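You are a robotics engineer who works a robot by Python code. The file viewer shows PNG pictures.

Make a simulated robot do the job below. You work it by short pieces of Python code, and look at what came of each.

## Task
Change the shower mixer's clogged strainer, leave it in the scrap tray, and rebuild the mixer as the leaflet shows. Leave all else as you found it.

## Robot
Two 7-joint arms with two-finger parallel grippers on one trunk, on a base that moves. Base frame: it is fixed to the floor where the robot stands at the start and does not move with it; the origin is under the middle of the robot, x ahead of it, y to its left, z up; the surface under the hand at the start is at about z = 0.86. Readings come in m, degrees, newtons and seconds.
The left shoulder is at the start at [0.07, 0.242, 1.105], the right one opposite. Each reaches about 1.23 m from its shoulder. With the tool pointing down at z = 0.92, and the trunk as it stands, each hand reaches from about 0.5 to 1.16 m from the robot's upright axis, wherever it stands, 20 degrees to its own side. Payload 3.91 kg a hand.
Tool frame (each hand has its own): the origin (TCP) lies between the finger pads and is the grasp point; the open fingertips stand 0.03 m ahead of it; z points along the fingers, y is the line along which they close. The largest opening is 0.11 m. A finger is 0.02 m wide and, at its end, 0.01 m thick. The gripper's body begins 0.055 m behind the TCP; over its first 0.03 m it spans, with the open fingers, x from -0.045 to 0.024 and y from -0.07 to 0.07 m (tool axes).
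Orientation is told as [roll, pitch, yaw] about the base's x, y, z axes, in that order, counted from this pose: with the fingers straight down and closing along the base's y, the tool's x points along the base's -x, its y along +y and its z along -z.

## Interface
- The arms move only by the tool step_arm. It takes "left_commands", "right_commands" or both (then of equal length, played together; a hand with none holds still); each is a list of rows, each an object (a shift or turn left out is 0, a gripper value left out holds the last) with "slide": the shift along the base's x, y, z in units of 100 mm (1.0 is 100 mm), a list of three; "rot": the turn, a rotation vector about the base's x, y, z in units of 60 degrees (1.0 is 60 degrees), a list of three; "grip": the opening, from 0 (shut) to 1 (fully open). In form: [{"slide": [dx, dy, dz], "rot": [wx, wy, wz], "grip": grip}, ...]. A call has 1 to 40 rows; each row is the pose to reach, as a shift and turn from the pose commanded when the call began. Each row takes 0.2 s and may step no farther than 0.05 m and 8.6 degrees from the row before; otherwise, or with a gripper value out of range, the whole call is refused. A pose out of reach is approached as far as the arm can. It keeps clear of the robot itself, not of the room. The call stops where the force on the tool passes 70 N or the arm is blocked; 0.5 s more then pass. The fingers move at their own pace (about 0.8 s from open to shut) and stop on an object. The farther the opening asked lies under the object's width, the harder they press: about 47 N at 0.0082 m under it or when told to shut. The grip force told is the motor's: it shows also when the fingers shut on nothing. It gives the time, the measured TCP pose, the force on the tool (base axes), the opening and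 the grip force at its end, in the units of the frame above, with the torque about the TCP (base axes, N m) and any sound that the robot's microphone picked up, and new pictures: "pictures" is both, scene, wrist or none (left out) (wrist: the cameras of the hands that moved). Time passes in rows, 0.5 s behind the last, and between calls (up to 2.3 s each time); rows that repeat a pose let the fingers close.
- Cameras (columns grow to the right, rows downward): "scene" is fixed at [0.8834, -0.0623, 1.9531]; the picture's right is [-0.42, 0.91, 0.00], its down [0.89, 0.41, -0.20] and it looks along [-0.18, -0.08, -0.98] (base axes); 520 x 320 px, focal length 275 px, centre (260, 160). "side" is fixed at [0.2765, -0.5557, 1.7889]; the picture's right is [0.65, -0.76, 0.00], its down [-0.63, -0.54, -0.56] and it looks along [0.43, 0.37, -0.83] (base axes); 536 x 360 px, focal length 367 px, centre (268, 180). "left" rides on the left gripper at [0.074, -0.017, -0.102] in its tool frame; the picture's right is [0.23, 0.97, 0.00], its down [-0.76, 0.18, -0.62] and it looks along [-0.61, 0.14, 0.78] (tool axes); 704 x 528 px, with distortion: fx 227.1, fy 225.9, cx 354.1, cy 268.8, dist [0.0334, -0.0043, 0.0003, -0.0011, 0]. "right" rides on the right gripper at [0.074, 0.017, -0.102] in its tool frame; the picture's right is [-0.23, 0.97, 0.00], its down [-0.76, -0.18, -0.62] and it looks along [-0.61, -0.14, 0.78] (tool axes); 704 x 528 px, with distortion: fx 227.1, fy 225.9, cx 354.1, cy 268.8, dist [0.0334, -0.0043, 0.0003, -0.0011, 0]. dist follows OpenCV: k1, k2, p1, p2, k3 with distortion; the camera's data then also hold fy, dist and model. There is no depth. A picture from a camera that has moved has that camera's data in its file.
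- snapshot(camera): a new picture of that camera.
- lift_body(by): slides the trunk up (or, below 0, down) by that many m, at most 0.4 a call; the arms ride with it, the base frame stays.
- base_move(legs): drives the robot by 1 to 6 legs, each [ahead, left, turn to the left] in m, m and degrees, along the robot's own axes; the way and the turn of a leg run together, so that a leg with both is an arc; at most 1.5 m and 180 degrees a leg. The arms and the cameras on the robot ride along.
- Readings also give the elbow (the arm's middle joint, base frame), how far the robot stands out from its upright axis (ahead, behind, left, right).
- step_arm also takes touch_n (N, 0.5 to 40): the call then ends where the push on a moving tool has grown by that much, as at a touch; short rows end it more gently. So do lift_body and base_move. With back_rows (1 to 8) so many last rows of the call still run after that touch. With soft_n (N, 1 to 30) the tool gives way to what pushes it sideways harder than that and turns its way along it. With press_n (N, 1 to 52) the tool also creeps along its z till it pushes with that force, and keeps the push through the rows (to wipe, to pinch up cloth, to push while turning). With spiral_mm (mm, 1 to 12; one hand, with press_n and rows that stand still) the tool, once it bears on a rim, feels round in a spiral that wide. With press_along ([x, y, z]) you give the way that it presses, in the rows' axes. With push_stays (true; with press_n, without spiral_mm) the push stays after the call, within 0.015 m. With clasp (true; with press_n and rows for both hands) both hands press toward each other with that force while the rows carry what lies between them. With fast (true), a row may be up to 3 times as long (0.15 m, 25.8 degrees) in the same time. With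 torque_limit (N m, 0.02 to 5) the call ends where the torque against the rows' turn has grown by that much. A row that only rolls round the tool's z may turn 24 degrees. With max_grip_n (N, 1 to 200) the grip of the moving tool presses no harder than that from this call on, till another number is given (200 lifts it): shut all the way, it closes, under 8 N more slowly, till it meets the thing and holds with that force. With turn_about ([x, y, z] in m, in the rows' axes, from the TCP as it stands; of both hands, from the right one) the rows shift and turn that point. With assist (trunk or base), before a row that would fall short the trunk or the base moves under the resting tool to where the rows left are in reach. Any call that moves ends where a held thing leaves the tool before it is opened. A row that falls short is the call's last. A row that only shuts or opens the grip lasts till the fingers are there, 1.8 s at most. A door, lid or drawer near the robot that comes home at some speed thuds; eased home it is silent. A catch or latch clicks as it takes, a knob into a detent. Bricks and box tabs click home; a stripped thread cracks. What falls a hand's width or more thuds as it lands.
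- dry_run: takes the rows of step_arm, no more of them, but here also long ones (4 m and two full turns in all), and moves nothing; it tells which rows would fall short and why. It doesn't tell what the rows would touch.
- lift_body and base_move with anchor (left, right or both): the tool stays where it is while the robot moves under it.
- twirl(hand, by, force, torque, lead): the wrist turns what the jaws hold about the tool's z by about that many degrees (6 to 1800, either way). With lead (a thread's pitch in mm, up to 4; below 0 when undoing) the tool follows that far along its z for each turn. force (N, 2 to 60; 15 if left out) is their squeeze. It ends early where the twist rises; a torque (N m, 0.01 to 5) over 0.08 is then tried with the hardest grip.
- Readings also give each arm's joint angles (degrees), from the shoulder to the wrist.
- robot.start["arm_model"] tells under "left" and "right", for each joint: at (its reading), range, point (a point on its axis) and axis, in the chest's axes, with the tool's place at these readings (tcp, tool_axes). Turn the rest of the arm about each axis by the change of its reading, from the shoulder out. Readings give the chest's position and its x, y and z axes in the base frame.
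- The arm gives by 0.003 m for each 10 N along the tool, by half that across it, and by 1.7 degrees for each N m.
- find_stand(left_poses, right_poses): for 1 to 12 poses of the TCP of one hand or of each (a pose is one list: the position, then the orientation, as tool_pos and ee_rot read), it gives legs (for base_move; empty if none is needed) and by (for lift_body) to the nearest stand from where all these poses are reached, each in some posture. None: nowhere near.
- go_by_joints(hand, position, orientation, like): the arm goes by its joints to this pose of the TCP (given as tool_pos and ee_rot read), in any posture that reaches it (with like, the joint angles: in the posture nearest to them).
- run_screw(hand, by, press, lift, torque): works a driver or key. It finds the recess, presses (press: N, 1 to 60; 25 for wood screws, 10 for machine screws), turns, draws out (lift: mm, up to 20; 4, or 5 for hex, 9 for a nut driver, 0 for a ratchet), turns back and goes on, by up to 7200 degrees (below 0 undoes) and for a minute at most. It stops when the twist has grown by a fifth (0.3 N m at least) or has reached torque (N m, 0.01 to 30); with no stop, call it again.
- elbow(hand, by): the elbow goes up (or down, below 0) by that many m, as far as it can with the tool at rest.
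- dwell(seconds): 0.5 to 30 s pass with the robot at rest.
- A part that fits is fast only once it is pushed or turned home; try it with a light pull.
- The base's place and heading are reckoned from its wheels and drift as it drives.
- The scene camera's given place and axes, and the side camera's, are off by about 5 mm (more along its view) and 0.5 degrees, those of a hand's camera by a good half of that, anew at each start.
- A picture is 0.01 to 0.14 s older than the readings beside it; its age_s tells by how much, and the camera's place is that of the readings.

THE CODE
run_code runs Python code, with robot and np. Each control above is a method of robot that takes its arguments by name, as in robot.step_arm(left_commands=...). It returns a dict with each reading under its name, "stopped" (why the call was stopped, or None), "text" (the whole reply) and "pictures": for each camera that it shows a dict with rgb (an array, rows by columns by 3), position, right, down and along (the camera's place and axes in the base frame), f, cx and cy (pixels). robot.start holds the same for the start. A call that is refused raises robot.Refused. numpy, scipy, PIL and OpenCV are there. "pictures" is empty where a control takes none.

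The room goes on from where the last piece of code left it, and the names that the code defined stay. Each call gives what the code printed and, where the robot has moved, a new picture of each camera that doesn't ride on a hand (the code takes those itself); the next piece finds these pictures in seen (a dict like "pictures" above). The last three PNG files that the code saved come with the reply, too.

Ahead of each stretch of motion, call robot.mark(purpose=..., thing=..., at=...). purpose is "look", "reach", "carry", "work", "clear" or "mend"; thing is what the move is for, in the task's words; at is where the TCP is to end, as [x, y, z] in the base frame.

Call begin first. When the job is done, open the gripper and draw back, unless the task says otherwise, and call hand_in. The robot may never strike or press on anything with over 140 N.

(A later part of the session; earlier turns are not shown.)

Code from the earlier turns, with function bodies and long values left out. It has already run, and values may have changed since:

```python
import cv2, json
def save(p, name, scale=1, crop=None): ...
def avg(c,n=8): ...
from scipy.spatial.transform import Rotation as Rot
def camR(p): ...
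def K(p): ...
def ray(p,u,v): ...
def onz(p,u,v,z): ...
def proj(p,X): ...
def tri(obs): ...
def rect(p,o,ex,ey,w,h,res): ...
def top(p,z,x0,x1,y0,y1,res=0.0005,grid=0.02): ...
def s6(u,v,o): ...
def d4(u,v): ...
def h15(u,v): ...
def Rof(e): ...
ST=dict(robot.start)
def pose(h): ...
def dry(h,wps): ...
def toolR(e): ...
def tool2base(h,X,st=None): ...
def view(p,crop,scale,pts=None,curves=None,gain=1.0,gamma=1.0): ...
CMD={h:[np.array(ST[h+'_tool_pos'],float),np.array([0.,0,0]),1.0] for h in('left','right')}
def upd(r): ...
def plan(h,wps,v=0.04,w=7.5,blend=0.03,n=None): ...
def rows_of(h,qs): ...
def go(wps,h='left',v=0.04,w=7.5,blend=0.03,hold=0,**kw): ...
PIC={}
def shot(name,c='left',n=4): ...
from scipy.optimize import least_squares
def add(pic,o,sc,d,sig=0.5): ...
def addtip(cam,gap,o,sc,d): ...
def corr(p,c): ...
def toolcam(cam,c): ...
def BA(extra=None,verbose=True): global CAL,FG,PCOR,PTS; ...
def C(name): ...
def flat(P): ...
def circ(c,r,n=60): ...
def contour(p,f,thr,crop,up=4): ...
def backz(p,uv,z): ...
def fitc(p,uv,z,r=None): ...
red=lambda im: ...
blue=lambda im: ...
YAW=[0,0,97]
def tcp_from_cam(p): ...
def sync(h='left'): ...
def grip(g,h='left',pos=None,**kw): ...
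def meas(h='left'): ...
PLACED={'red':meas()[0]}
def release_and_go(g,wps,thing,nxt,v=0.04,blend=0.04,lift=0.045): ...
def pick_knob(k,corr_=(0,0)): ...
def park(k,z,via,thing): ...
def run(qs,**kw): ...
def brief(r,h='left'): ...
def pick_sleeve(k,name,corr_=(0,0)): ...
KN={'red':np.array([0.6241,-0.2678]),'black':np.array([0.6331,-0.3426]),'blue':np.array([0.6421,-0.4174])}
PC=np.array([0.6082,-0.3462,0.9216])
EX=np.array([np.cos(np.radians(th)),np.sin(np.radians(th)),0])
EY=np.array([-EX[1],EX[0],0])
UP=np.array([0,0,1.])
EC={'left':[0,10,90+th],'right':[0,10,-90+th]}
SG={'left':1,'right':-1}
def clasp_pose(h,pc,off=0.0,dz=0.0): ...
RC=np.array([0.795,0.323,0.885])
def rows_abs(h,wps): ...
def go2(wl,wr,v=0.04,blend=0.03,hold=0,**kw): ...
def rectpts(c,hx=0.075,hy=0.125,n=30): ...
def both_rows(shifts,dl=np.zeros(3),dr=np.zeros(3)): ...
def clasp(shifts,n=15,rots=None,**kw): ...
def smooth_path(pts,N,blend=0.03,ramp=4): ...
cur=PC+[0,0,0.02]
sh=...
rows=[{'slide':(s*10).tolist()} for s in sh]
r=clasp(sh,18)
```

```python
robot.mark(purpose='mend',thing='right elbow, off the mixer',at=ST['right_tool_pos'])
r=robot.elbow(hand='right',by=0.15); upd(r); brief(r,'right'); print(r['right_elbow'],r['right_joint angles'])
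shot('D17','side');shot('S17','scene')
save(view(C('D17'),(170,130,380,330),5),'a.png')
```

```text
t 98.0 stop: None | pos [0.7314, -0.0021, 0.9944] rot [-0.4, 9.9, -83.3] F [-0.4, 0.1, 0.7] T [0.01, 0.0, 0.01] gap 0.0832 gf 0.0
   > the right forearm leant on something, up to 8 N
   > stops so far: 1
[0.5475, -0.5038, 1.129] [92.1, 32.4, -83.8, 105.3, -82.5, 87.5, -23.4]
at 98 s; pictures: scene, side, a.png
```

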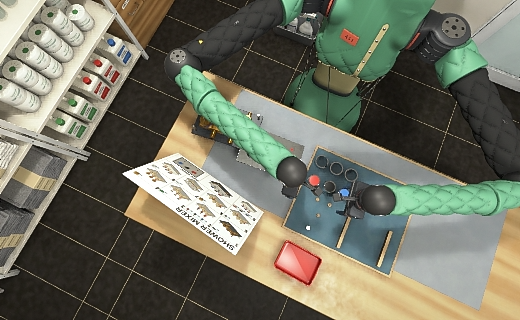

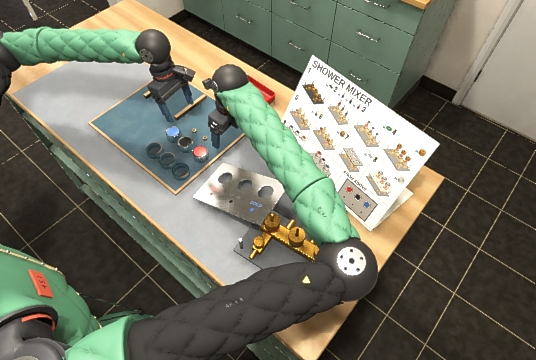

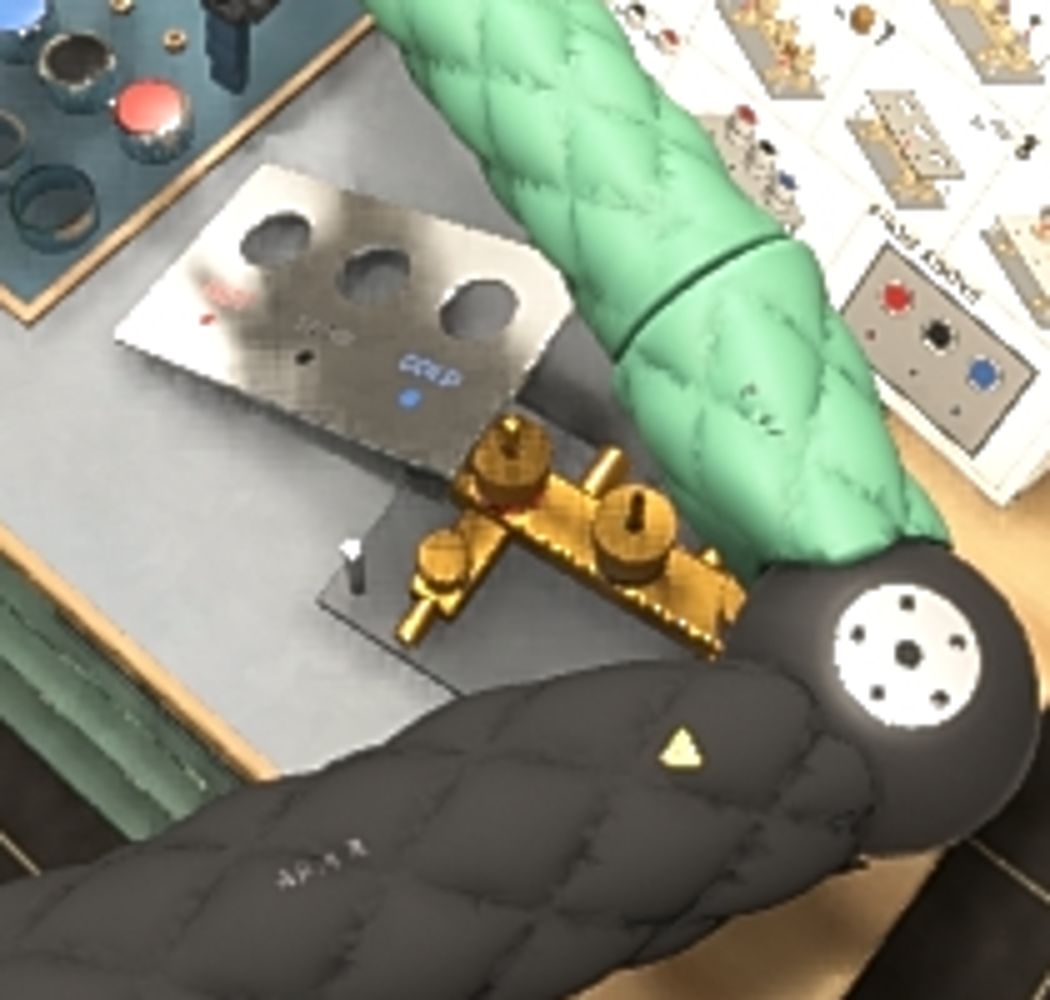

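```python
PM=dict(fl=[0.075,0.125,0],fr=[0.075,-0.125,0],nl=[-0.075,0.125,0],nr=[-0.075,-0.125,0],hr=[0.025,0.075,0],hk=[0.025,0,0],hb=[0.025,-0.075,0],dr=[-0.042,0.075,0],dk=[-0.042,0,0],db=[-0.042,-0.075,0])
def pl(pic,o,sc,d,w=1): return [(pic,k,o[0]+(U+.5)/sc-.5,o[1]+(V+.5)/sc-.5,w) for k,(U,V) in d.items()]
def fit_plate(ob,x0):
    def f(x):
        Rm=Rof(x[3:]).as_matrix()
        return np.concatenate([(proj(C(p),x[:3]+Rm@np.array(PM[k]))-[u,v])*w for p,k,u,v,w in ob])
    s=least_squares(f,x0,x_scale=[.001]*3+[.3]*3,loss='soft_l1'); return s.x,np.round(s.fun.reshape(-1,2),1)
ob=pl('D17',(170,130),5,dict(fl=(270,163),nl=(113,338),nr=(447,477),hr=(275,238),hk=(374,276),hb=(479,308),dr=(208,319),dk=(305,357),db=(410,398)))
ob+=pl('R16',(130,0),2.6,dict(fl=(531,524),nl=(206,604),dr=(305,694)))
ob+=pl('S16',(170,60),6,dict(nl=(806,516),dr=(731,538),fr=(396,602)))
PP,e=fit_plate(ob,[0.65,-0.13,0.89,-14,0,7]); print(PP,e.T)
for k in PM: print(k,PP[:3]+Rof(PP[3:]).as_matrix()@np.array(PM[k]))
for nm,(U,V) in dict(cap=(441,551),post=(351,547)).items():
    print(nm,tri([(C('D17'),170+(U+.5)/5-.5,130+(V+.5)/5-.5),(C('S16'),*s6(*dict(cap=(463,350),post=(531,330))[nm],(170,60)))]))
```

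```text
[  0.6461  -0.128    0.9017 -17.9181  -0.4156   8.0751] [[-0.9 -0.1  0.3  0.4 -0.2 -0.4 -0.  -0.1 -0.2  0.  -0.3  1.   0.3 -0.2
   0.1]
 [ 0.1 -0.1 -0.2  0.4 -0.6  0.2  0.4  0.2  0.1 -0.1 -0.5  1.3  0.5  0.
  -0.3]]
fl [0.704  0.0003 0.8638]
fr [ 0.7368 -0.2353  0.9407]
nl [ 0.5555 -0.0208  0.8627]
nr [ 0.5883 -0.2564  0.9397]
hr [ 0.661  -0.0538  0.8788]
hk [ 0.6709 -0.1245  0.9019]
hb [ 0.6807 -0.1952  0.925 ]
dr [ 0.5947 -0.0633  0.8784]
dk [ 0.6046 -0.1339  0.9014]
db [ 0.6144 -0.2046  0.9245]
cap (array([ 0.5629, -0.2741,  0.9158]), [array([0.2, 0. ]), array([ 0.1, -0. ])])
post (array([ 0.5329, -0.239 ,  0.9202]), [array([0.1, 0. ]), array([ 0.1, -0. ])])
at 98 s; pictures: none, as the robot has not moved
```

```python
def plate_grasp(PP,depth=0.007,back=0.0,xc=-0.0344):
    Rp=Rof(PP[3:]); e=(Rp*Rof([0,0,90])).as_euler('xyz',degrees=True)
    return PP[:3]+Rp.as_matrix()@np.array([xc,0,0.0305-depth+back]),e
for h in SG:
    t,e=meas(h); CMD[h][0]=t; CMD[h][1]=np.array(EC[h],float)
    print(h,t,e)
pre,eg=plate_grasp(PP,back=0.03); print(pre,eg)
wl=[(pre+[0.01,0.06,0.03],eg,0.9),(pre,)]
wr=[([0.70,-0.12,1.08],[0,8,-75]),([0.57,-0.68,1.06],[20,0,5],1.0)]
ql=plan('left',wl,0.04,7.5,0.03,n=22);qr=plan('right',wr,0.04,7.5,0.05,n=22); print(len(ql),len(qr))
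print(robot.dry_run(left_commands=rows_of('left',ql),right_commands=rows_of('right',qr))['text'])
```

```text
left [0.7099 0.1787 0.9953] [ 0.1757 10.0369 96.9975]
right [ 0.7313 -0.0033  0.9946] [ -0.5695   9.8416 -83.2443]
[ 0.6094 -0.1166  0.9524] [-0.4367 17.9176 97.9407]
22 22
every row is in reach
at 98 s; pictures: scene, side
```

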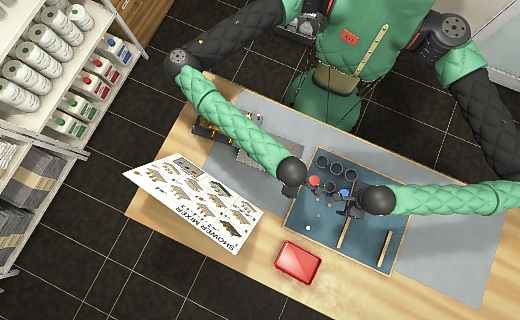

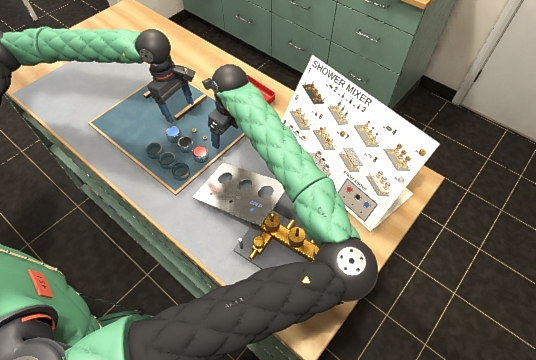

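```python
robot.mark(purpose='mend',thing='fallen cover plate, reach for its middle hole and edge',at=pre.tolist())
r=run({'left':ql,'right':qr})
print(ST['left_elbow'],ST['right_elbow'],meas('left'),meas('right'))
shot('L18');shot('R18','right');shot('D18','side');shot('S18','scene')
def plate_curves(PP):
    Rm=Rof(PP[3:]).as_matrix(); t=np.linspace(-1,1,30)[:,None]
    loc=[np.array([s*0.075,0,0])+t*[0,0.125,0] for s in(1,-1)]+[np.array([0,s*0.125,0])+t*[0.075,0,0] for s in(1,-1)]+[circ(PM[k],0.0213,40) for k in('hr','hk','hb')]
    return [PP[:3]+l@Rm.T for l in loc]
save(view(C('L18'),(130,0,580,330),2.6,curves=plate_curves(PP)),'a.png')
save(view(C('R18'),(430,0,704,260),4,curves=plate_curves(PP)),'b.png')
save(view(C('D18'),(225,190,360,315),8),'c.png')
```

```text
t 103.0 stop: None | pos [0.607, -0.1178, 0.9514] rot [-0.1, 18.0, 98.2] F [0.1, -0.3, 0.3] T [-0.02, 0.03, 0.0] gap 0.0987 gf 0.0
   > stops so far: 1
t 103.0 stop: None | pos [0.5701, -0.6816, 1.0606] rot [19.4, 0.1, 4.6] F [0.4, 0.3, 0.3] T [-0.01, 0.02, 0.0] gap 0.1102 gf 0.1
   > stops so far: 1
[0.5724, 0.4413, 1.0762] [0.0851, -0.7837, 1.1208] (array([ 0.6069, -0.1183,  0.9515]), array([-0.1708, 17.9764, 98.0402])) (array([ 0.5698, -0.6818,  1.0601]), array([19.377 ,  0.1782,  4.6385]))
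at 103 s; pictures: scene, side, a.png, b.png, c.png
```

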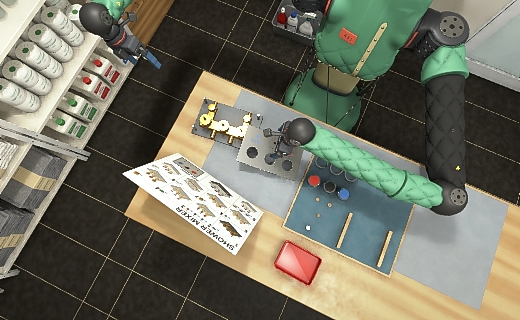

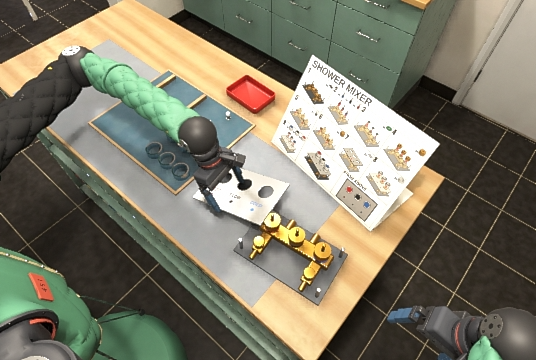

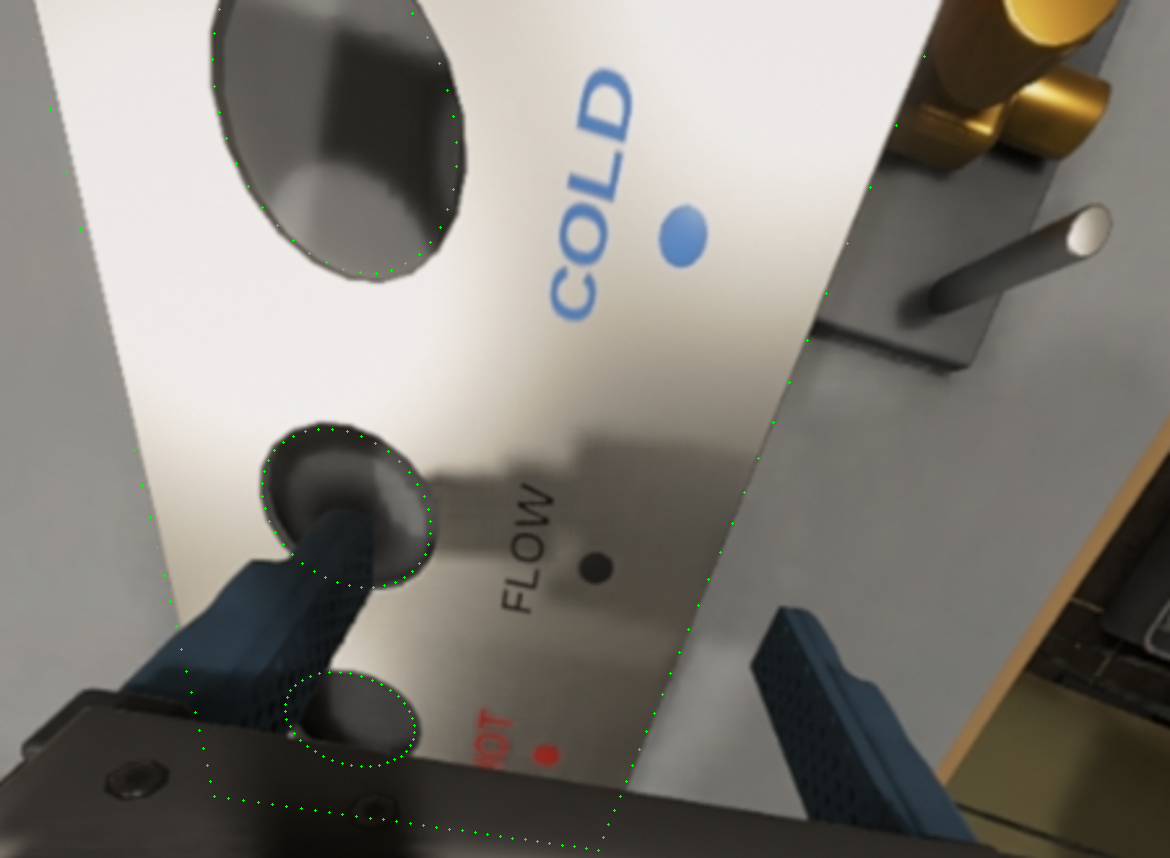

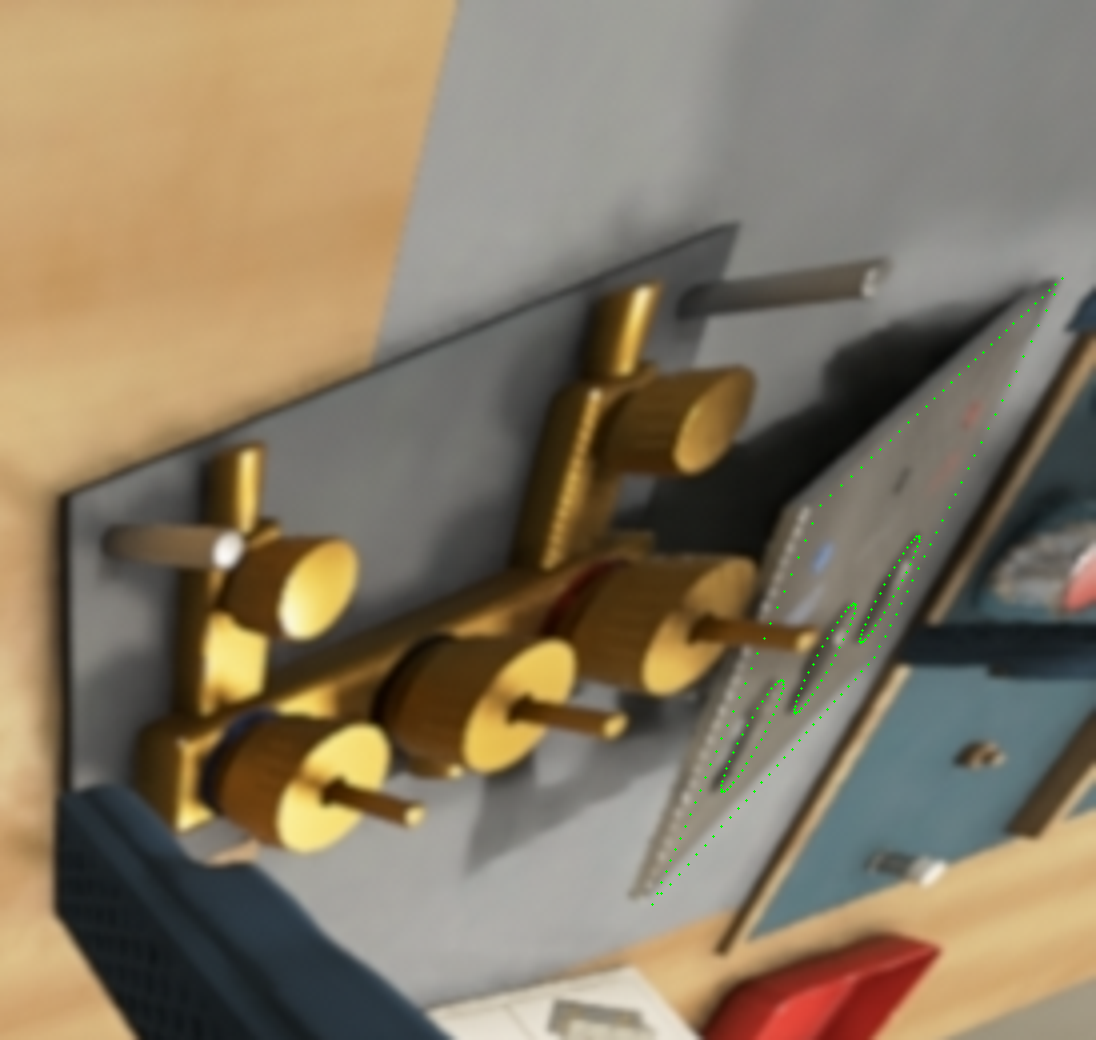

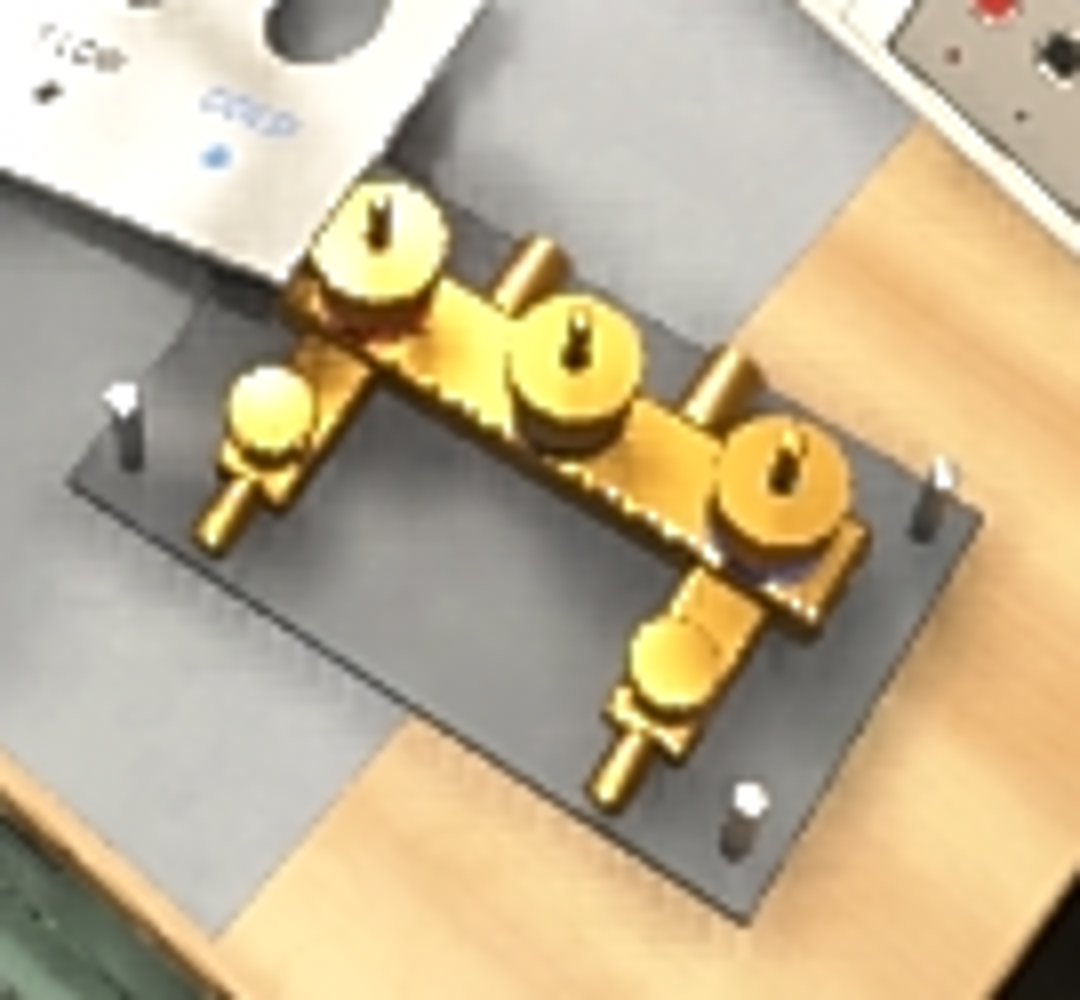

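```python
from scipy.ndimage import map_coordinates, gaussian_filter
def edge_pts(p,curve,closed=False,rng=4,thr=6,mask=None,sign=0,sig=0.7,feat=None):
    """returns for each model point the nearest strong edge: idx, uv, normal"""
    uv=proj(p,curve); t=(np.roll(uv,-1,0)-np.roll(uv,1,0)) if closed else np.gradient(uv,axis=0)
    n=np.c_[t[:,1],-t[:,0]]; n/=np.linalg.norm(n,axis=1)[:,None]+1e-9
    im=p['rgb'].astype(float)
    ch=[gaussian_filter(im[...,c],sig) for c in range(3)] if feat is None else [gaussian_filter(feat(im),sig)]
    s=np.arange(-rng,rng+.01,0.25); out=[]
    for i in range(len(uv)):
        if not(6<uv[i,0]<im.shape[1]-6 and 6<uv[i,1]<im.shape[0]-6): continue
        if mask is not None and not mask(uv[i]): continue
        q=uv[i]+s[:,None]*n[i]
        pr=np.array([map_coordinates(c,[q[:,1],q[:,0]],order=3,prefilter=False) for c in ch])
        g=np.gradient(pr,s,axis=1)
        g=np.sqrt((g**2).mean(0)) if sign==0 else sign*g.mean(0)
        j=np.argmax(g)
        if g[j]<thr or j in(0,len(s)-1): continue
        d=(g[j-1]-g[j+1])/(2*(g[j-1]-2*g[j]+g[j+1])+1e-12)
        out.append((i,uv[i]+(s[j]+d*0.25)*n[i],n[i]))
    return out
def fit_edges(model,x0,pics,xs,prior=None,iters=3,rngs=(5,3,2.5),thr=6,ret=False):
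    """model(x)-> list of (curve, closed, sign); pics: list of (camera dict, mask)"""
    x=np.array(x0,float)
    for it in range(iters):
        M=[]
        for pi,(p,mask) in enumerate(pics):
            for ci,(c,cl,sg) in enumerate(model(x)):
                e=edge_pts(p,c,cl,rngs[min(it,len(rngs)-1)],thr,mask,sg)
                if e: M.append((pi,ci,np.array([a[0] for a in e]),np.array([a[1] for a in e]),np.array([a[2] for a in e])))
        def f(y):
            m=model(y); r=[((proj(pics[pi][0],m[ci][0][idx])-uv)*n).sum(1) for pi,ci,idx,uv,n in M]
            if prior is not None: r.append((y-np.array(x0))/np.array(prior)*0.3)
            return np.concatenate(r)
        s=least_squares(f,x,x_scale=xs,loss='cauchy',f_scale=0.4); x=s.x
    print('  edges',len(s.fun),'med res %.2f px'%np.median(abs(s.fun)))
    return x
def handmask(h,gap):
    cam=toolcam(h,CAL[h]); polys=[]
    for sy in(1,-1):
        P_=np.array([[sx*0.012,sy*(gap/2-0.001+t),z] for sx in(1,-1) for t,z in((0,0.033),(0.012,0.033),(0.02,0.0),(0,-0.05),(0.03,-0.05))])
        polys.append(cv2.convexHull(proj(cam,P_).astype(np.float32)))
    def m(uv):
        lim=(272+(uv[0]-165)*0.155) if h=='left' else (272+(543-uv[0])*0.14)
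        return uv[1]<lim-5 and all(cv2.pointPolygonTest(pp,(float(uv[0]),float(uv[1])),True)<-2 for pp in polys)
    return m
def plate_model(x):
    Rm=Rof(x[3:6]).as_matrix(); t=np.linspace(-0.98,0.98,40)[:,None]; rh=x[6]
    loc=[(np.array([s*0.075,0,0])+t*[0,0.125,0],False) for s in(1,-1)]+[(np.array([0,s*0.125,0])+t*[0.075,0,0],False) for s in(1,-1)]+[(circ(PM[k],rh,48),True) for k in('hr','hk','hb')]+[(circ(PM[k],x[7],16),True) for k in('dr','dk','db')]
    return [(x[:3]+l@Rm.T,c,0) for l,c in loc]
XS=[.001]*3+[.3]*3+[.001]*2
x=fit_edges(plate_model,[*PP,0.0215,0.004],[(C('L18'),handmask('left',0.0987))],XS,prior=[.003]*3+[1]*3+[.002,.002]); print(x,PP)
PP=x[:6]
save(view(C('L18'),(130,0,580,330),2.6,curves=[c[0] for c in plate_model(x)]),'a.png')
print(plate_grasp(PP),tcp_from_cam(PIC['L18']))
```

```text
edges 183 med res 0.16 px
[  0.6457  -0.1283   0.901  -16.9871   0.1316   8.2271   0.0227   0.0048] [  0.6461  -0.128    0.9017 -17.9181  -0.4156   8.0751]
(array([ 0.6107, -0.1264,  0.9236]), array([ 0.1376, 16.987 , 98.2673])) (array([ 0.6067, -0.1187,  0.9517]), array([-0.1708, 17.9764, 98.0402]))
at 103 s; pictures: a.png
```

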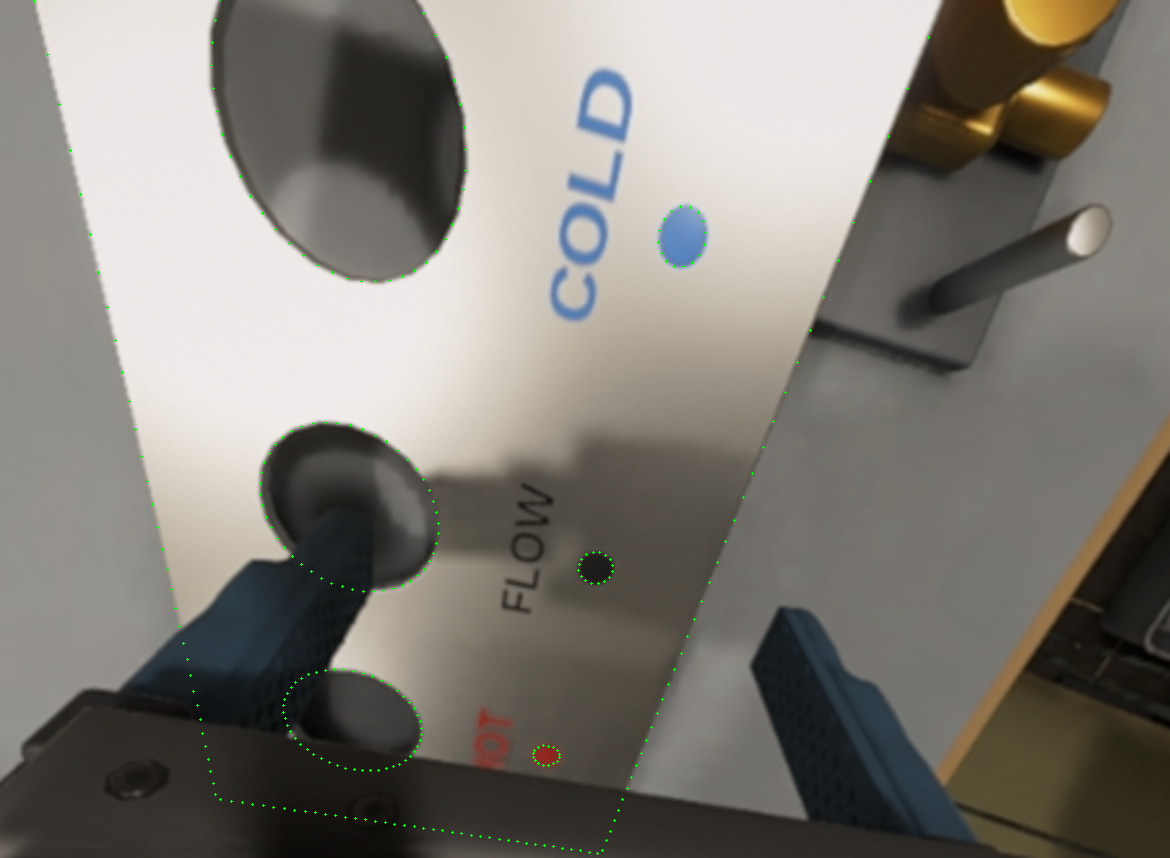

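```python
g,eg=plate_grasp(PP,depth=0.0075,xc=-0.0352); eg=np.array([-0.2,17.2,98.2])
sync()
robot.mark(purpose='mend',thing='fallen cover plate, pinch',at=g.tolist())
r=go([(g,eg)],v=0.01,touch_n=3)
print(meas(),g)
shot('L19')
x=fit_edges(plate_model,[*PP,0.0227,0.0048],[(C('L19'),handmask('left',0.0987))],XS,prior=[.003]*3+[1]*3+[.0002,.002]); print(x)
def in_tool(name,x):
    t,e=tcp_from_cam(PIC[name]); Rt=toolR(e); Rp=Rof(x[3:6]).as_matrix()
    return (x[:3]-t)@Rt, Rot.from_matrix((Rt.T@Rp)@np.linalg.inv(toolR([0,0,90]).T)).as_rotvec(degrees=True)
print(in_tool('L19',x))
save(view(C('L19'),(130,0,580,330),2.6,curves=[c[0] for c in plate_model(x)]),'a.png')
```

```text
t 105.0 stop: None | pos [0.6109, -0.127, 0.9236] rot [0.0, 17.4, 98.2] F [0.0, -0.5, 0.6] T [0.03, 0.02, -0.02] gap 0.0987 gf 0.1
   > stops so far: 1
(array([ 0.6114, -0.1275,  0.9236]), array([-0.0817, 17.4537, 98.1357])) [ 0.6099 -0.1267  0.9231]
  edges 141 med res 0.19 px
[  0.6476  -0.128    0.9016 -17.4145   0.086    8.2356   0.0227   0.0049]
(array([-0.0018, -0.0353,  0.0227]), array([-0.1338, -0.0392, -0.1211]))
at 105 s; pictures: scene, side, a.png
```

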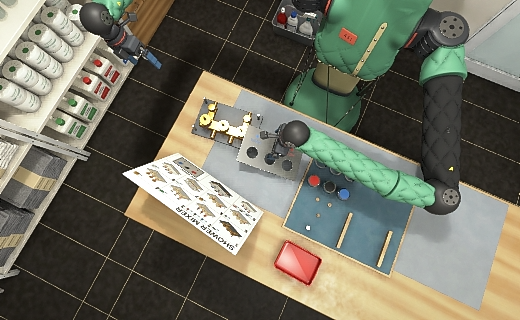

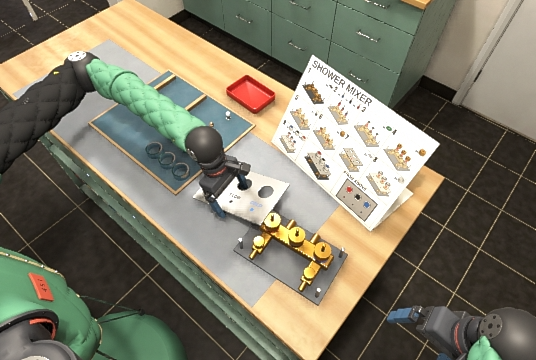

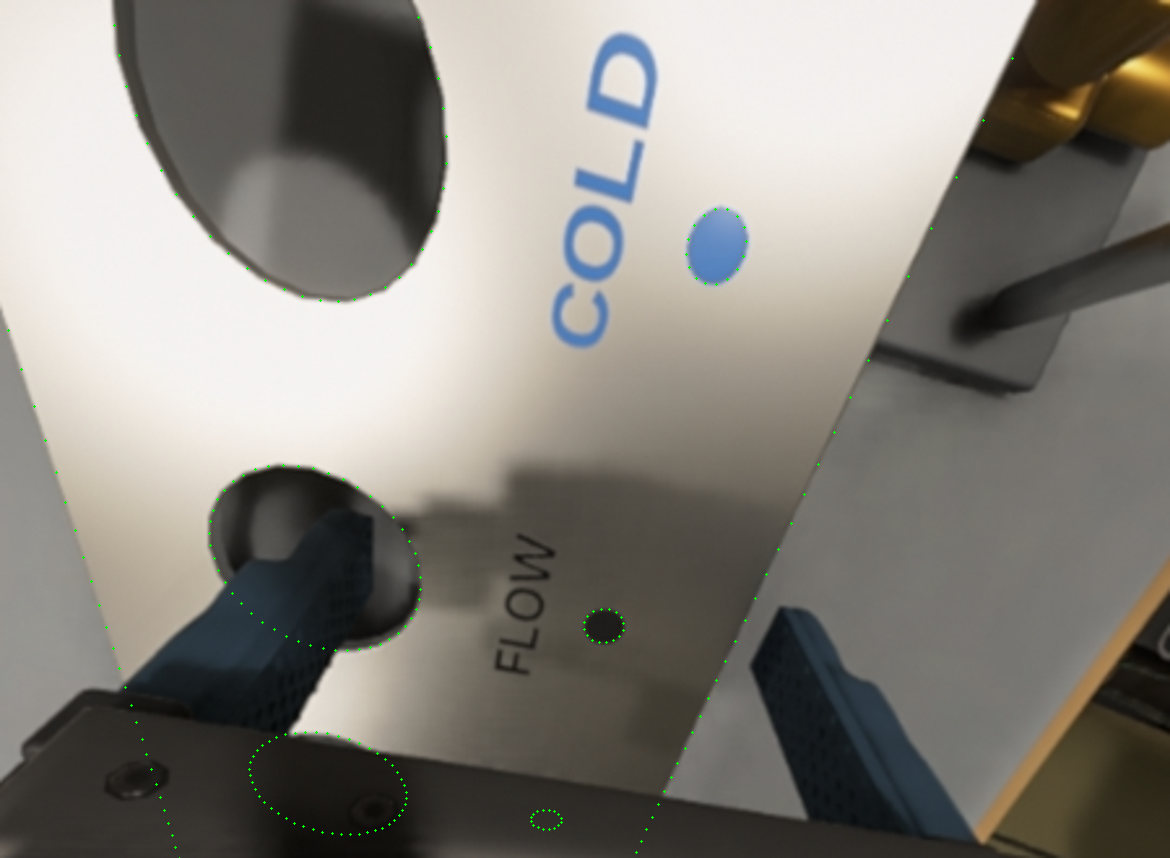

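```python
Rt=toolR(CMD['left'][1])
r=grip(0.0,pos=CMD['left'][0]-0.0013*Rt[:,0],max_grip_n=30)
assert 0.074<r['left_finger_gap']<0.084
r=go([(CMD['left'][0]+[0,0.004,0.02],)],v=0.006)
shot('L20')
t,e=tcp_from_cam(PIC['L20'])
def plate_from_tool(t,e,loc=(0,-0.0352,0.0227)):
    return np.r_[t+toolR(e)@np.array(loc),(Rof(e)*Rof([0,0,-90])).as_euler('xyz',degrees=True)]
x=fit_edges(plate_model,[*plate_from_tool(t,e),0.0227,0.0048],[(C('L20'),handmask('left',0.08))],XS,prior=[.003]*3+[2]*3+[.0002,.002],rngs=(7,4,2.5)); print(x)
print(in_tool('L20',x))
save(view(C('L20'),(130,0,580,330),2.6,curves=[c[0] for c in plate_model(x)]),'a.png')
```

```text
t 106.4 stop: None | pos [0.6116, -0.1257, 0.9231] rot [0.3, 17.2, 98.1] F [0.3, -0.8, 0.6] T [-0.07, 0.02, -0.06] gap 0.0773 gf 27.7
   > stops so far: 1
t 107.7 stop: None | pos [0.6123, -0.1219, 0.9436] rot [0.4, 17.2, 98.3] F [-0.6, -0.3, -1.6] T [0.03, 0.08, 0.0] gap 0.0773 gf 26.5
   > stops so far: 1
  edges 125 med res 0.21 px
[  0.6492  -0.1246   0.9218 -16.8648   0.2455   7.8606   0.0228   0.0049]
(array([ 0.0001, -0.0363,  0.023 ]), array([ 0.0075, -0.1745,  0.3544]))
at 108 s; pictures: scene, side, a.png
```

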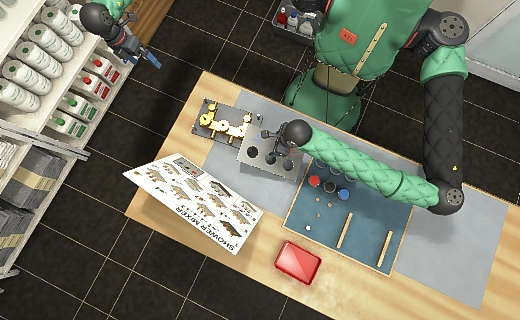

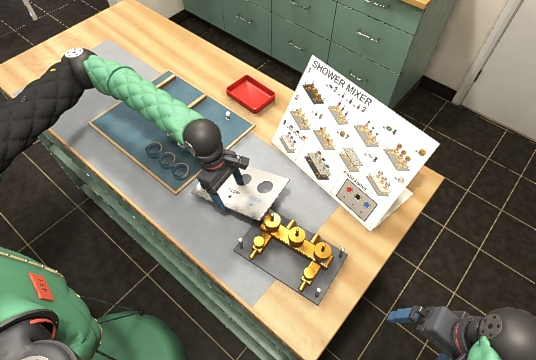

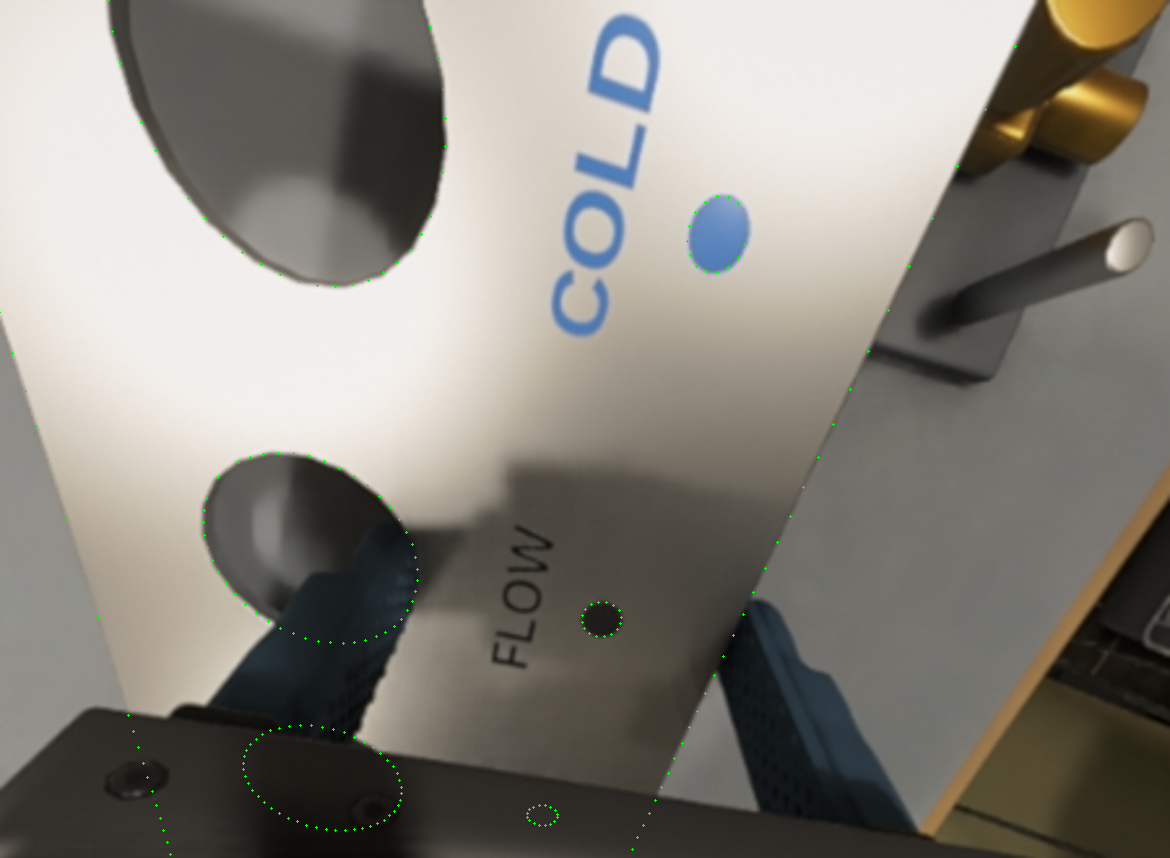

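```python
TR=RC[:2]-0.0363*EX[:2]
robot.mark(purpose='carry',thing='cover plate to the rails on the mat',at=[*TR,0.911])
r=go([([0.622,-0.09,0.985],[-0.3,7,97.5]),([0.67,0.06,0.99],[-0.3,0,97]),([*TR,0.96],),([*TR,0.917],)],v=0.03,blend=0.035)
assert not r['stopped'] and r['left_finger_gap']>0.074
r=go([([*TR,0.904],)],v=0.003,touch_n=3)
print(meas())
shot('L21');t,e=tcp_from_cam(PIC['L21'])
x=fit_edges(plate_model,[*plate_from_tool(t,e,(0,-0.0363,0.023)),0.0227,0.0048],[(C('L21'),handmask('left',0.08))],XS,prior=[.003]*3+[2]*3+[.0002,.002],rngs=(7,4,2.5)); print(x)
print(in_tool('L21',x))
save(view(C('L21'),(130,0,580,330),2.6,curves=[c[0] for c in plate_model(x)]),'a.png')
```

```text
t 112.7 stop: None | pos [0.7618, 0.3193, 0.9176] rot [-0.3, -0.1, 97.2] F [0.6, -0.3, -2.2] T [0.0, 0.05, -0.01] gap 0.0772 gf 26.7
   > stops so far: 1
t 114.2 stop: stopped in row 5 (left hand): the force on the tool changed by as much as was asked; the commanded pose now lies on the row's line, as far along as the tool got | pos [0.76, 0.3186, 0.9111] rot [-0.3, -0.1, 97.2] F [0.0, -0.4, -1.8] T [-0.01, 0.04, 0.0] gap 0.0772 gf 27.1
   > stops so far: 1
(array([0.7599, 0.3177, 0.9113]), array([-0.1736, -0.1033, 97.1863]))
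  edges 124 med res 0.18 px
[ 0.7959  0.3213  0.8885  0.2063 -0.2234  6.8446  0.0227  0.0049]
(array([ 0.0001, -0.0363,  0.023 ]), array([ 0.0506, -0.1019,  0.3413]))
at 114 s; pictures: scene, side, a.png
```

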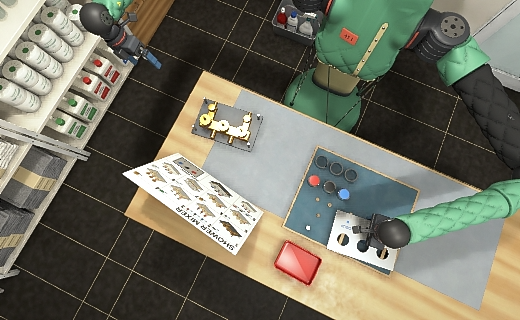

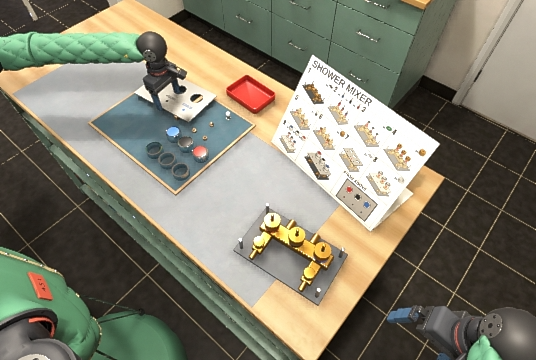

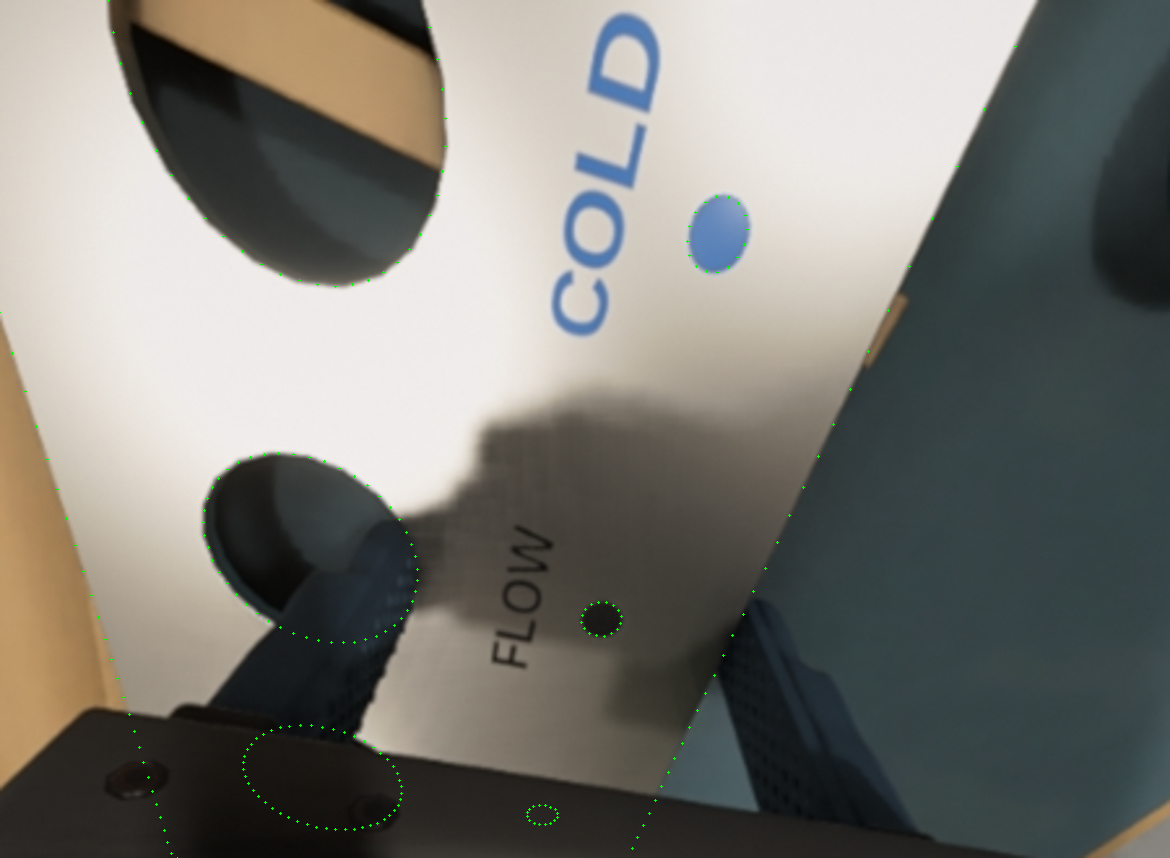

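```python
PLATE_PARK=x.copy(); PLACED['plate']=meas()[0]
shot('R21','right',8);shot('D21','side',8);shot('S21','scene',8)
add('R18',(430,0),4,dict(s_r=(808,640),s_k=(616,725),s_b=(414,813),bnr=(68,497),bnl=(738,226),c_h=(715,421),c_c=(319,588),po_nr=(228,549),po_nl=(874,279)))
add('D18',(225,190),8,dict(c_h=(270,409),c_c=(674,662),po_nr=(750,800),po_nl=(121,398)),0.7)
add('L18',(130,0),2.6,dict(po_nl=(1089,231),bnl=(968,367)))
add('L20',(130,0),2.6,dict(po_nl=(1129,246),bnl=(994,377)))
BA(flat,verbose=False)
for k in('c_h','c_c','po_nr','po_nl','s_r','s_k','s_b'): print(k,PTS[k], (PTS[k]-PC)@np.array([EX,EY,UP]).T)
CAP={'hot':PTS['c_h'][:2].copy(),'cold':PTS['c_c'][:2].copy()}
cv=[circ([*CAP[k],z],0.0145,30) for k in CAP for z in(0.916,0.897)]+[circ([*KN[k],0.9305],0.0215,40) for k in KN]
PCOR['R21']=PCOR['R18']
save(view(C('R21'),(440,50,650,230),6,curves=cv),'a.png')
save(view(C('R21'),(440,50,650,230),6,gamma=0.7),'b.png')
```

```text
c_h [ 0.5621 -0.2756  0.9138] [-0.0372  0.0756 -0.0078]
c_c [ 0.5794 -0.4243  0.9142] [-0.0379 -0.074  -0.0074]
po_nr [ 0.5599 -0.4673  0.9191] [-0.0625 -0.1144 -0.0025]
po_nl [ 0.5327 -0.2397  0.9184] [-0.0622  0.1148 -0.0032]
s_r [ 0.624  -0.2673  0.9604] [0.0251 0.0764 0.0388]
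s_k [ 0.633  -0.3429  0.9609] [0.025  0.0003 0.0393]
s_b [ 0.6416 -0.417   0.9601] [ 0.0246 -0.0743  0.0385]
at 114 s; pictures: a.png, b.png
```

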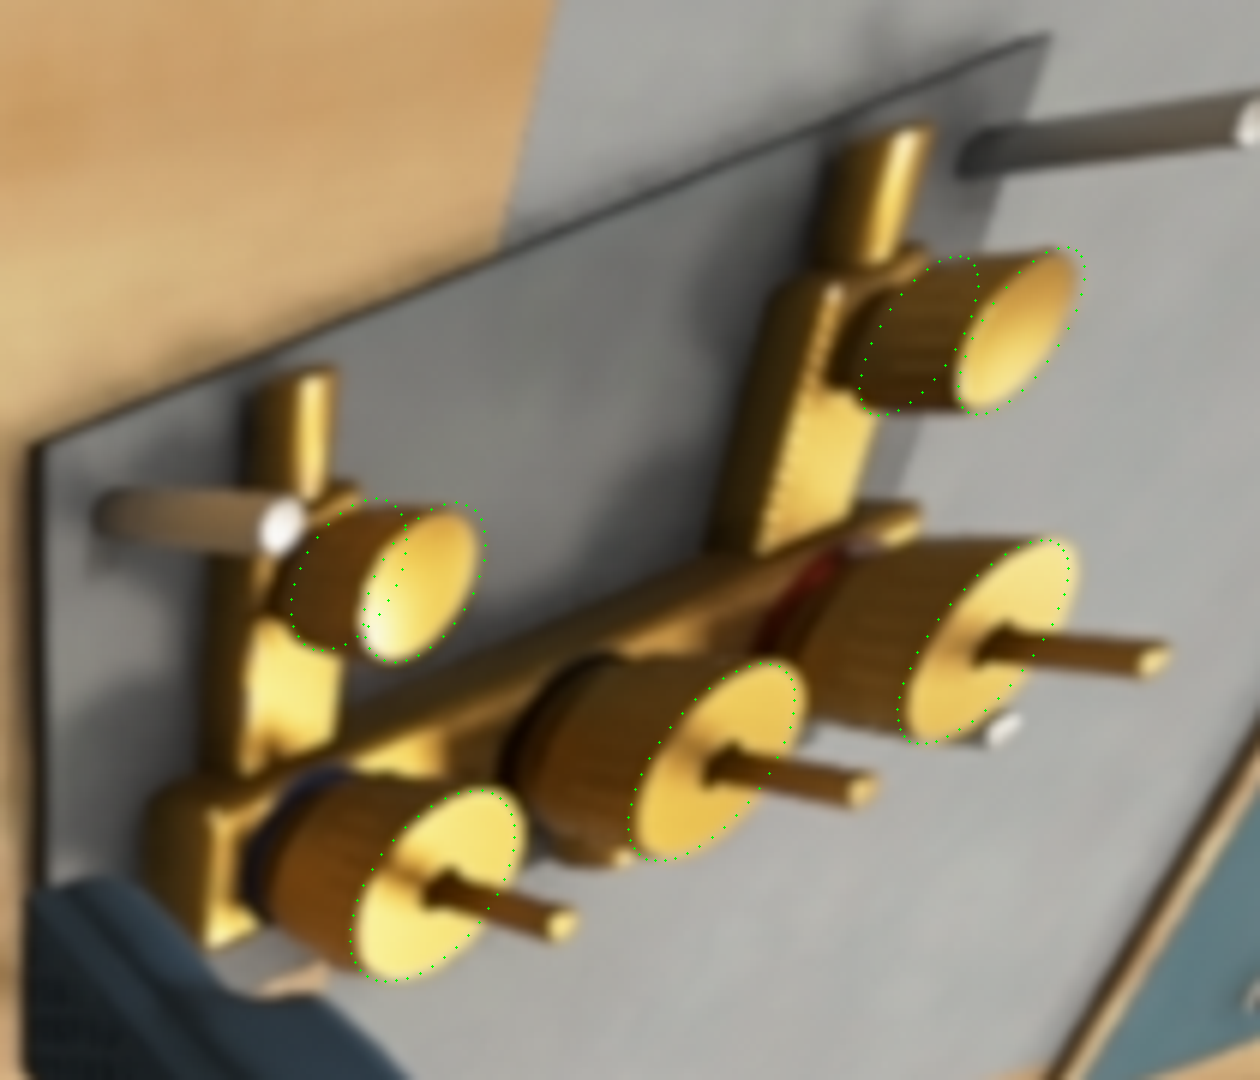

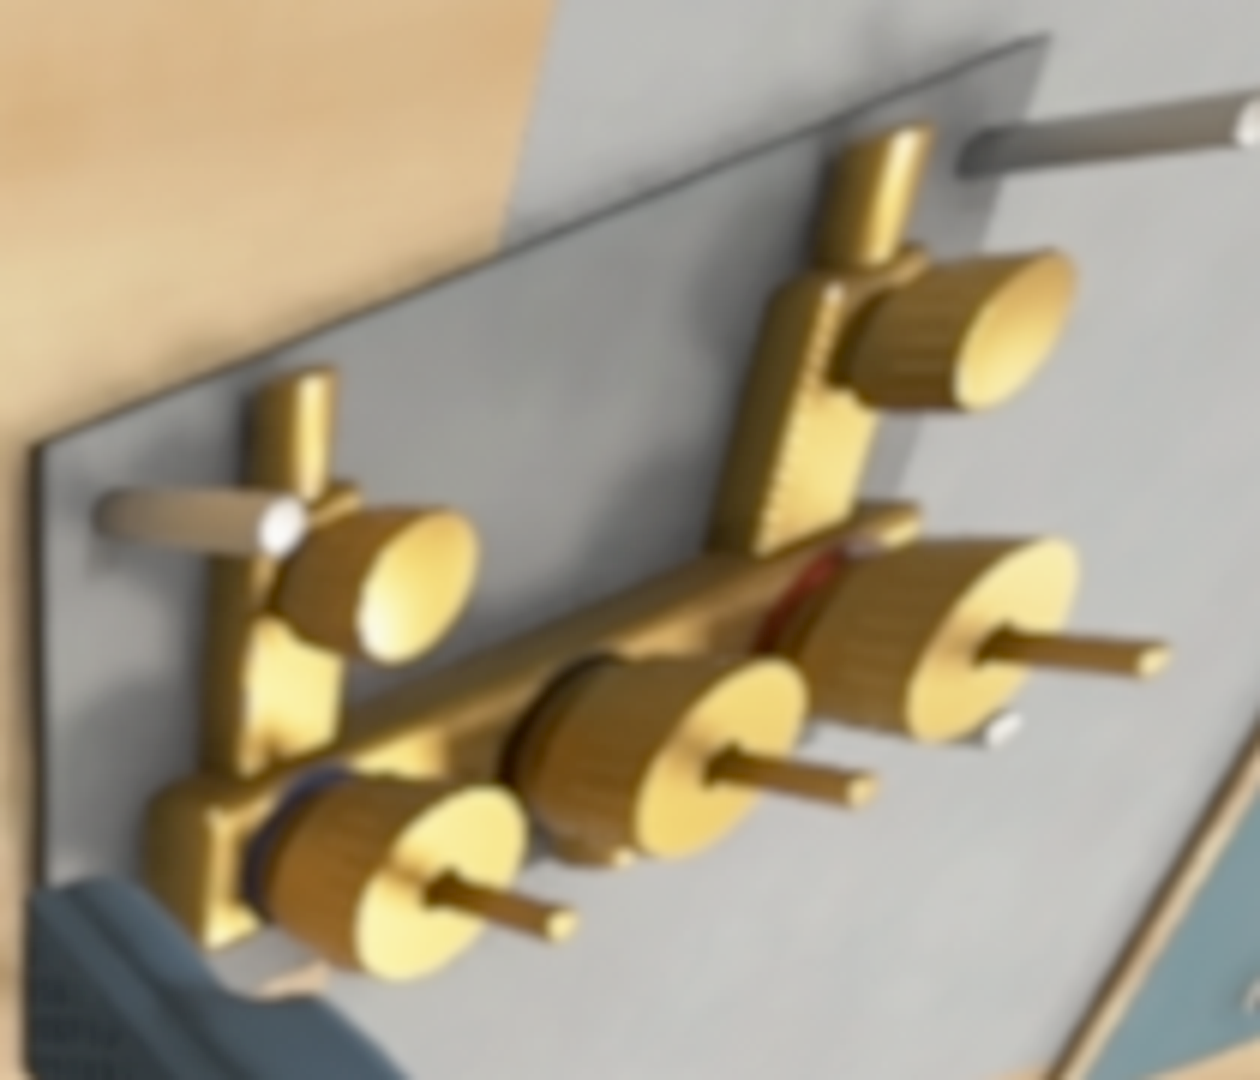

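```python
r=release_and_go(0.88,[([0.60,-0.1,0.99],YAW,0.38),([*CAP['hot'],0.985],),([*CAP['hot'],0.962],)],'cover plate','strainer cap at HOT',lift=0.05,blend=0.025)
print(meas(),CAP['hot'])
shot('L22')
cv=[circ([*CAP[k],z],0.014,30) for k in CAP for z in(0.915,0.894)]+[circ([*KN[k],0.9305],0.021,40) for k in KN]
save(view(C('L22'),(170,0,530,300),3.3,curves=cv),'a.png')
```

```text
t 114.7 stop: None | pos [0.7597, 0.3181, 0.9111] rot [-0.2, -0.1, 97.2] F [0.2, 0.0, -0.1] T [-0.04, 0.03, 0.02] gap 0.0966 gf 0.1
   > stops so far: 1
t 118.9 stop: None | pos [0.5648, -0.2755, 0.9589] rot [0.1, -0.4, 97.0] F [-0.2, 0.2, 1.0] T [0.02, -0.03, 0.01] gap 0.0423 gf 0.0
   > stops so far: 1
(array([ 0.5645, -0.2757,  0.9601]), array([ 0.0957, -0.2946, 96.9044])) [ 0.5621 -0.2756]
at 119 s; pictures: scene, side, a.png
```

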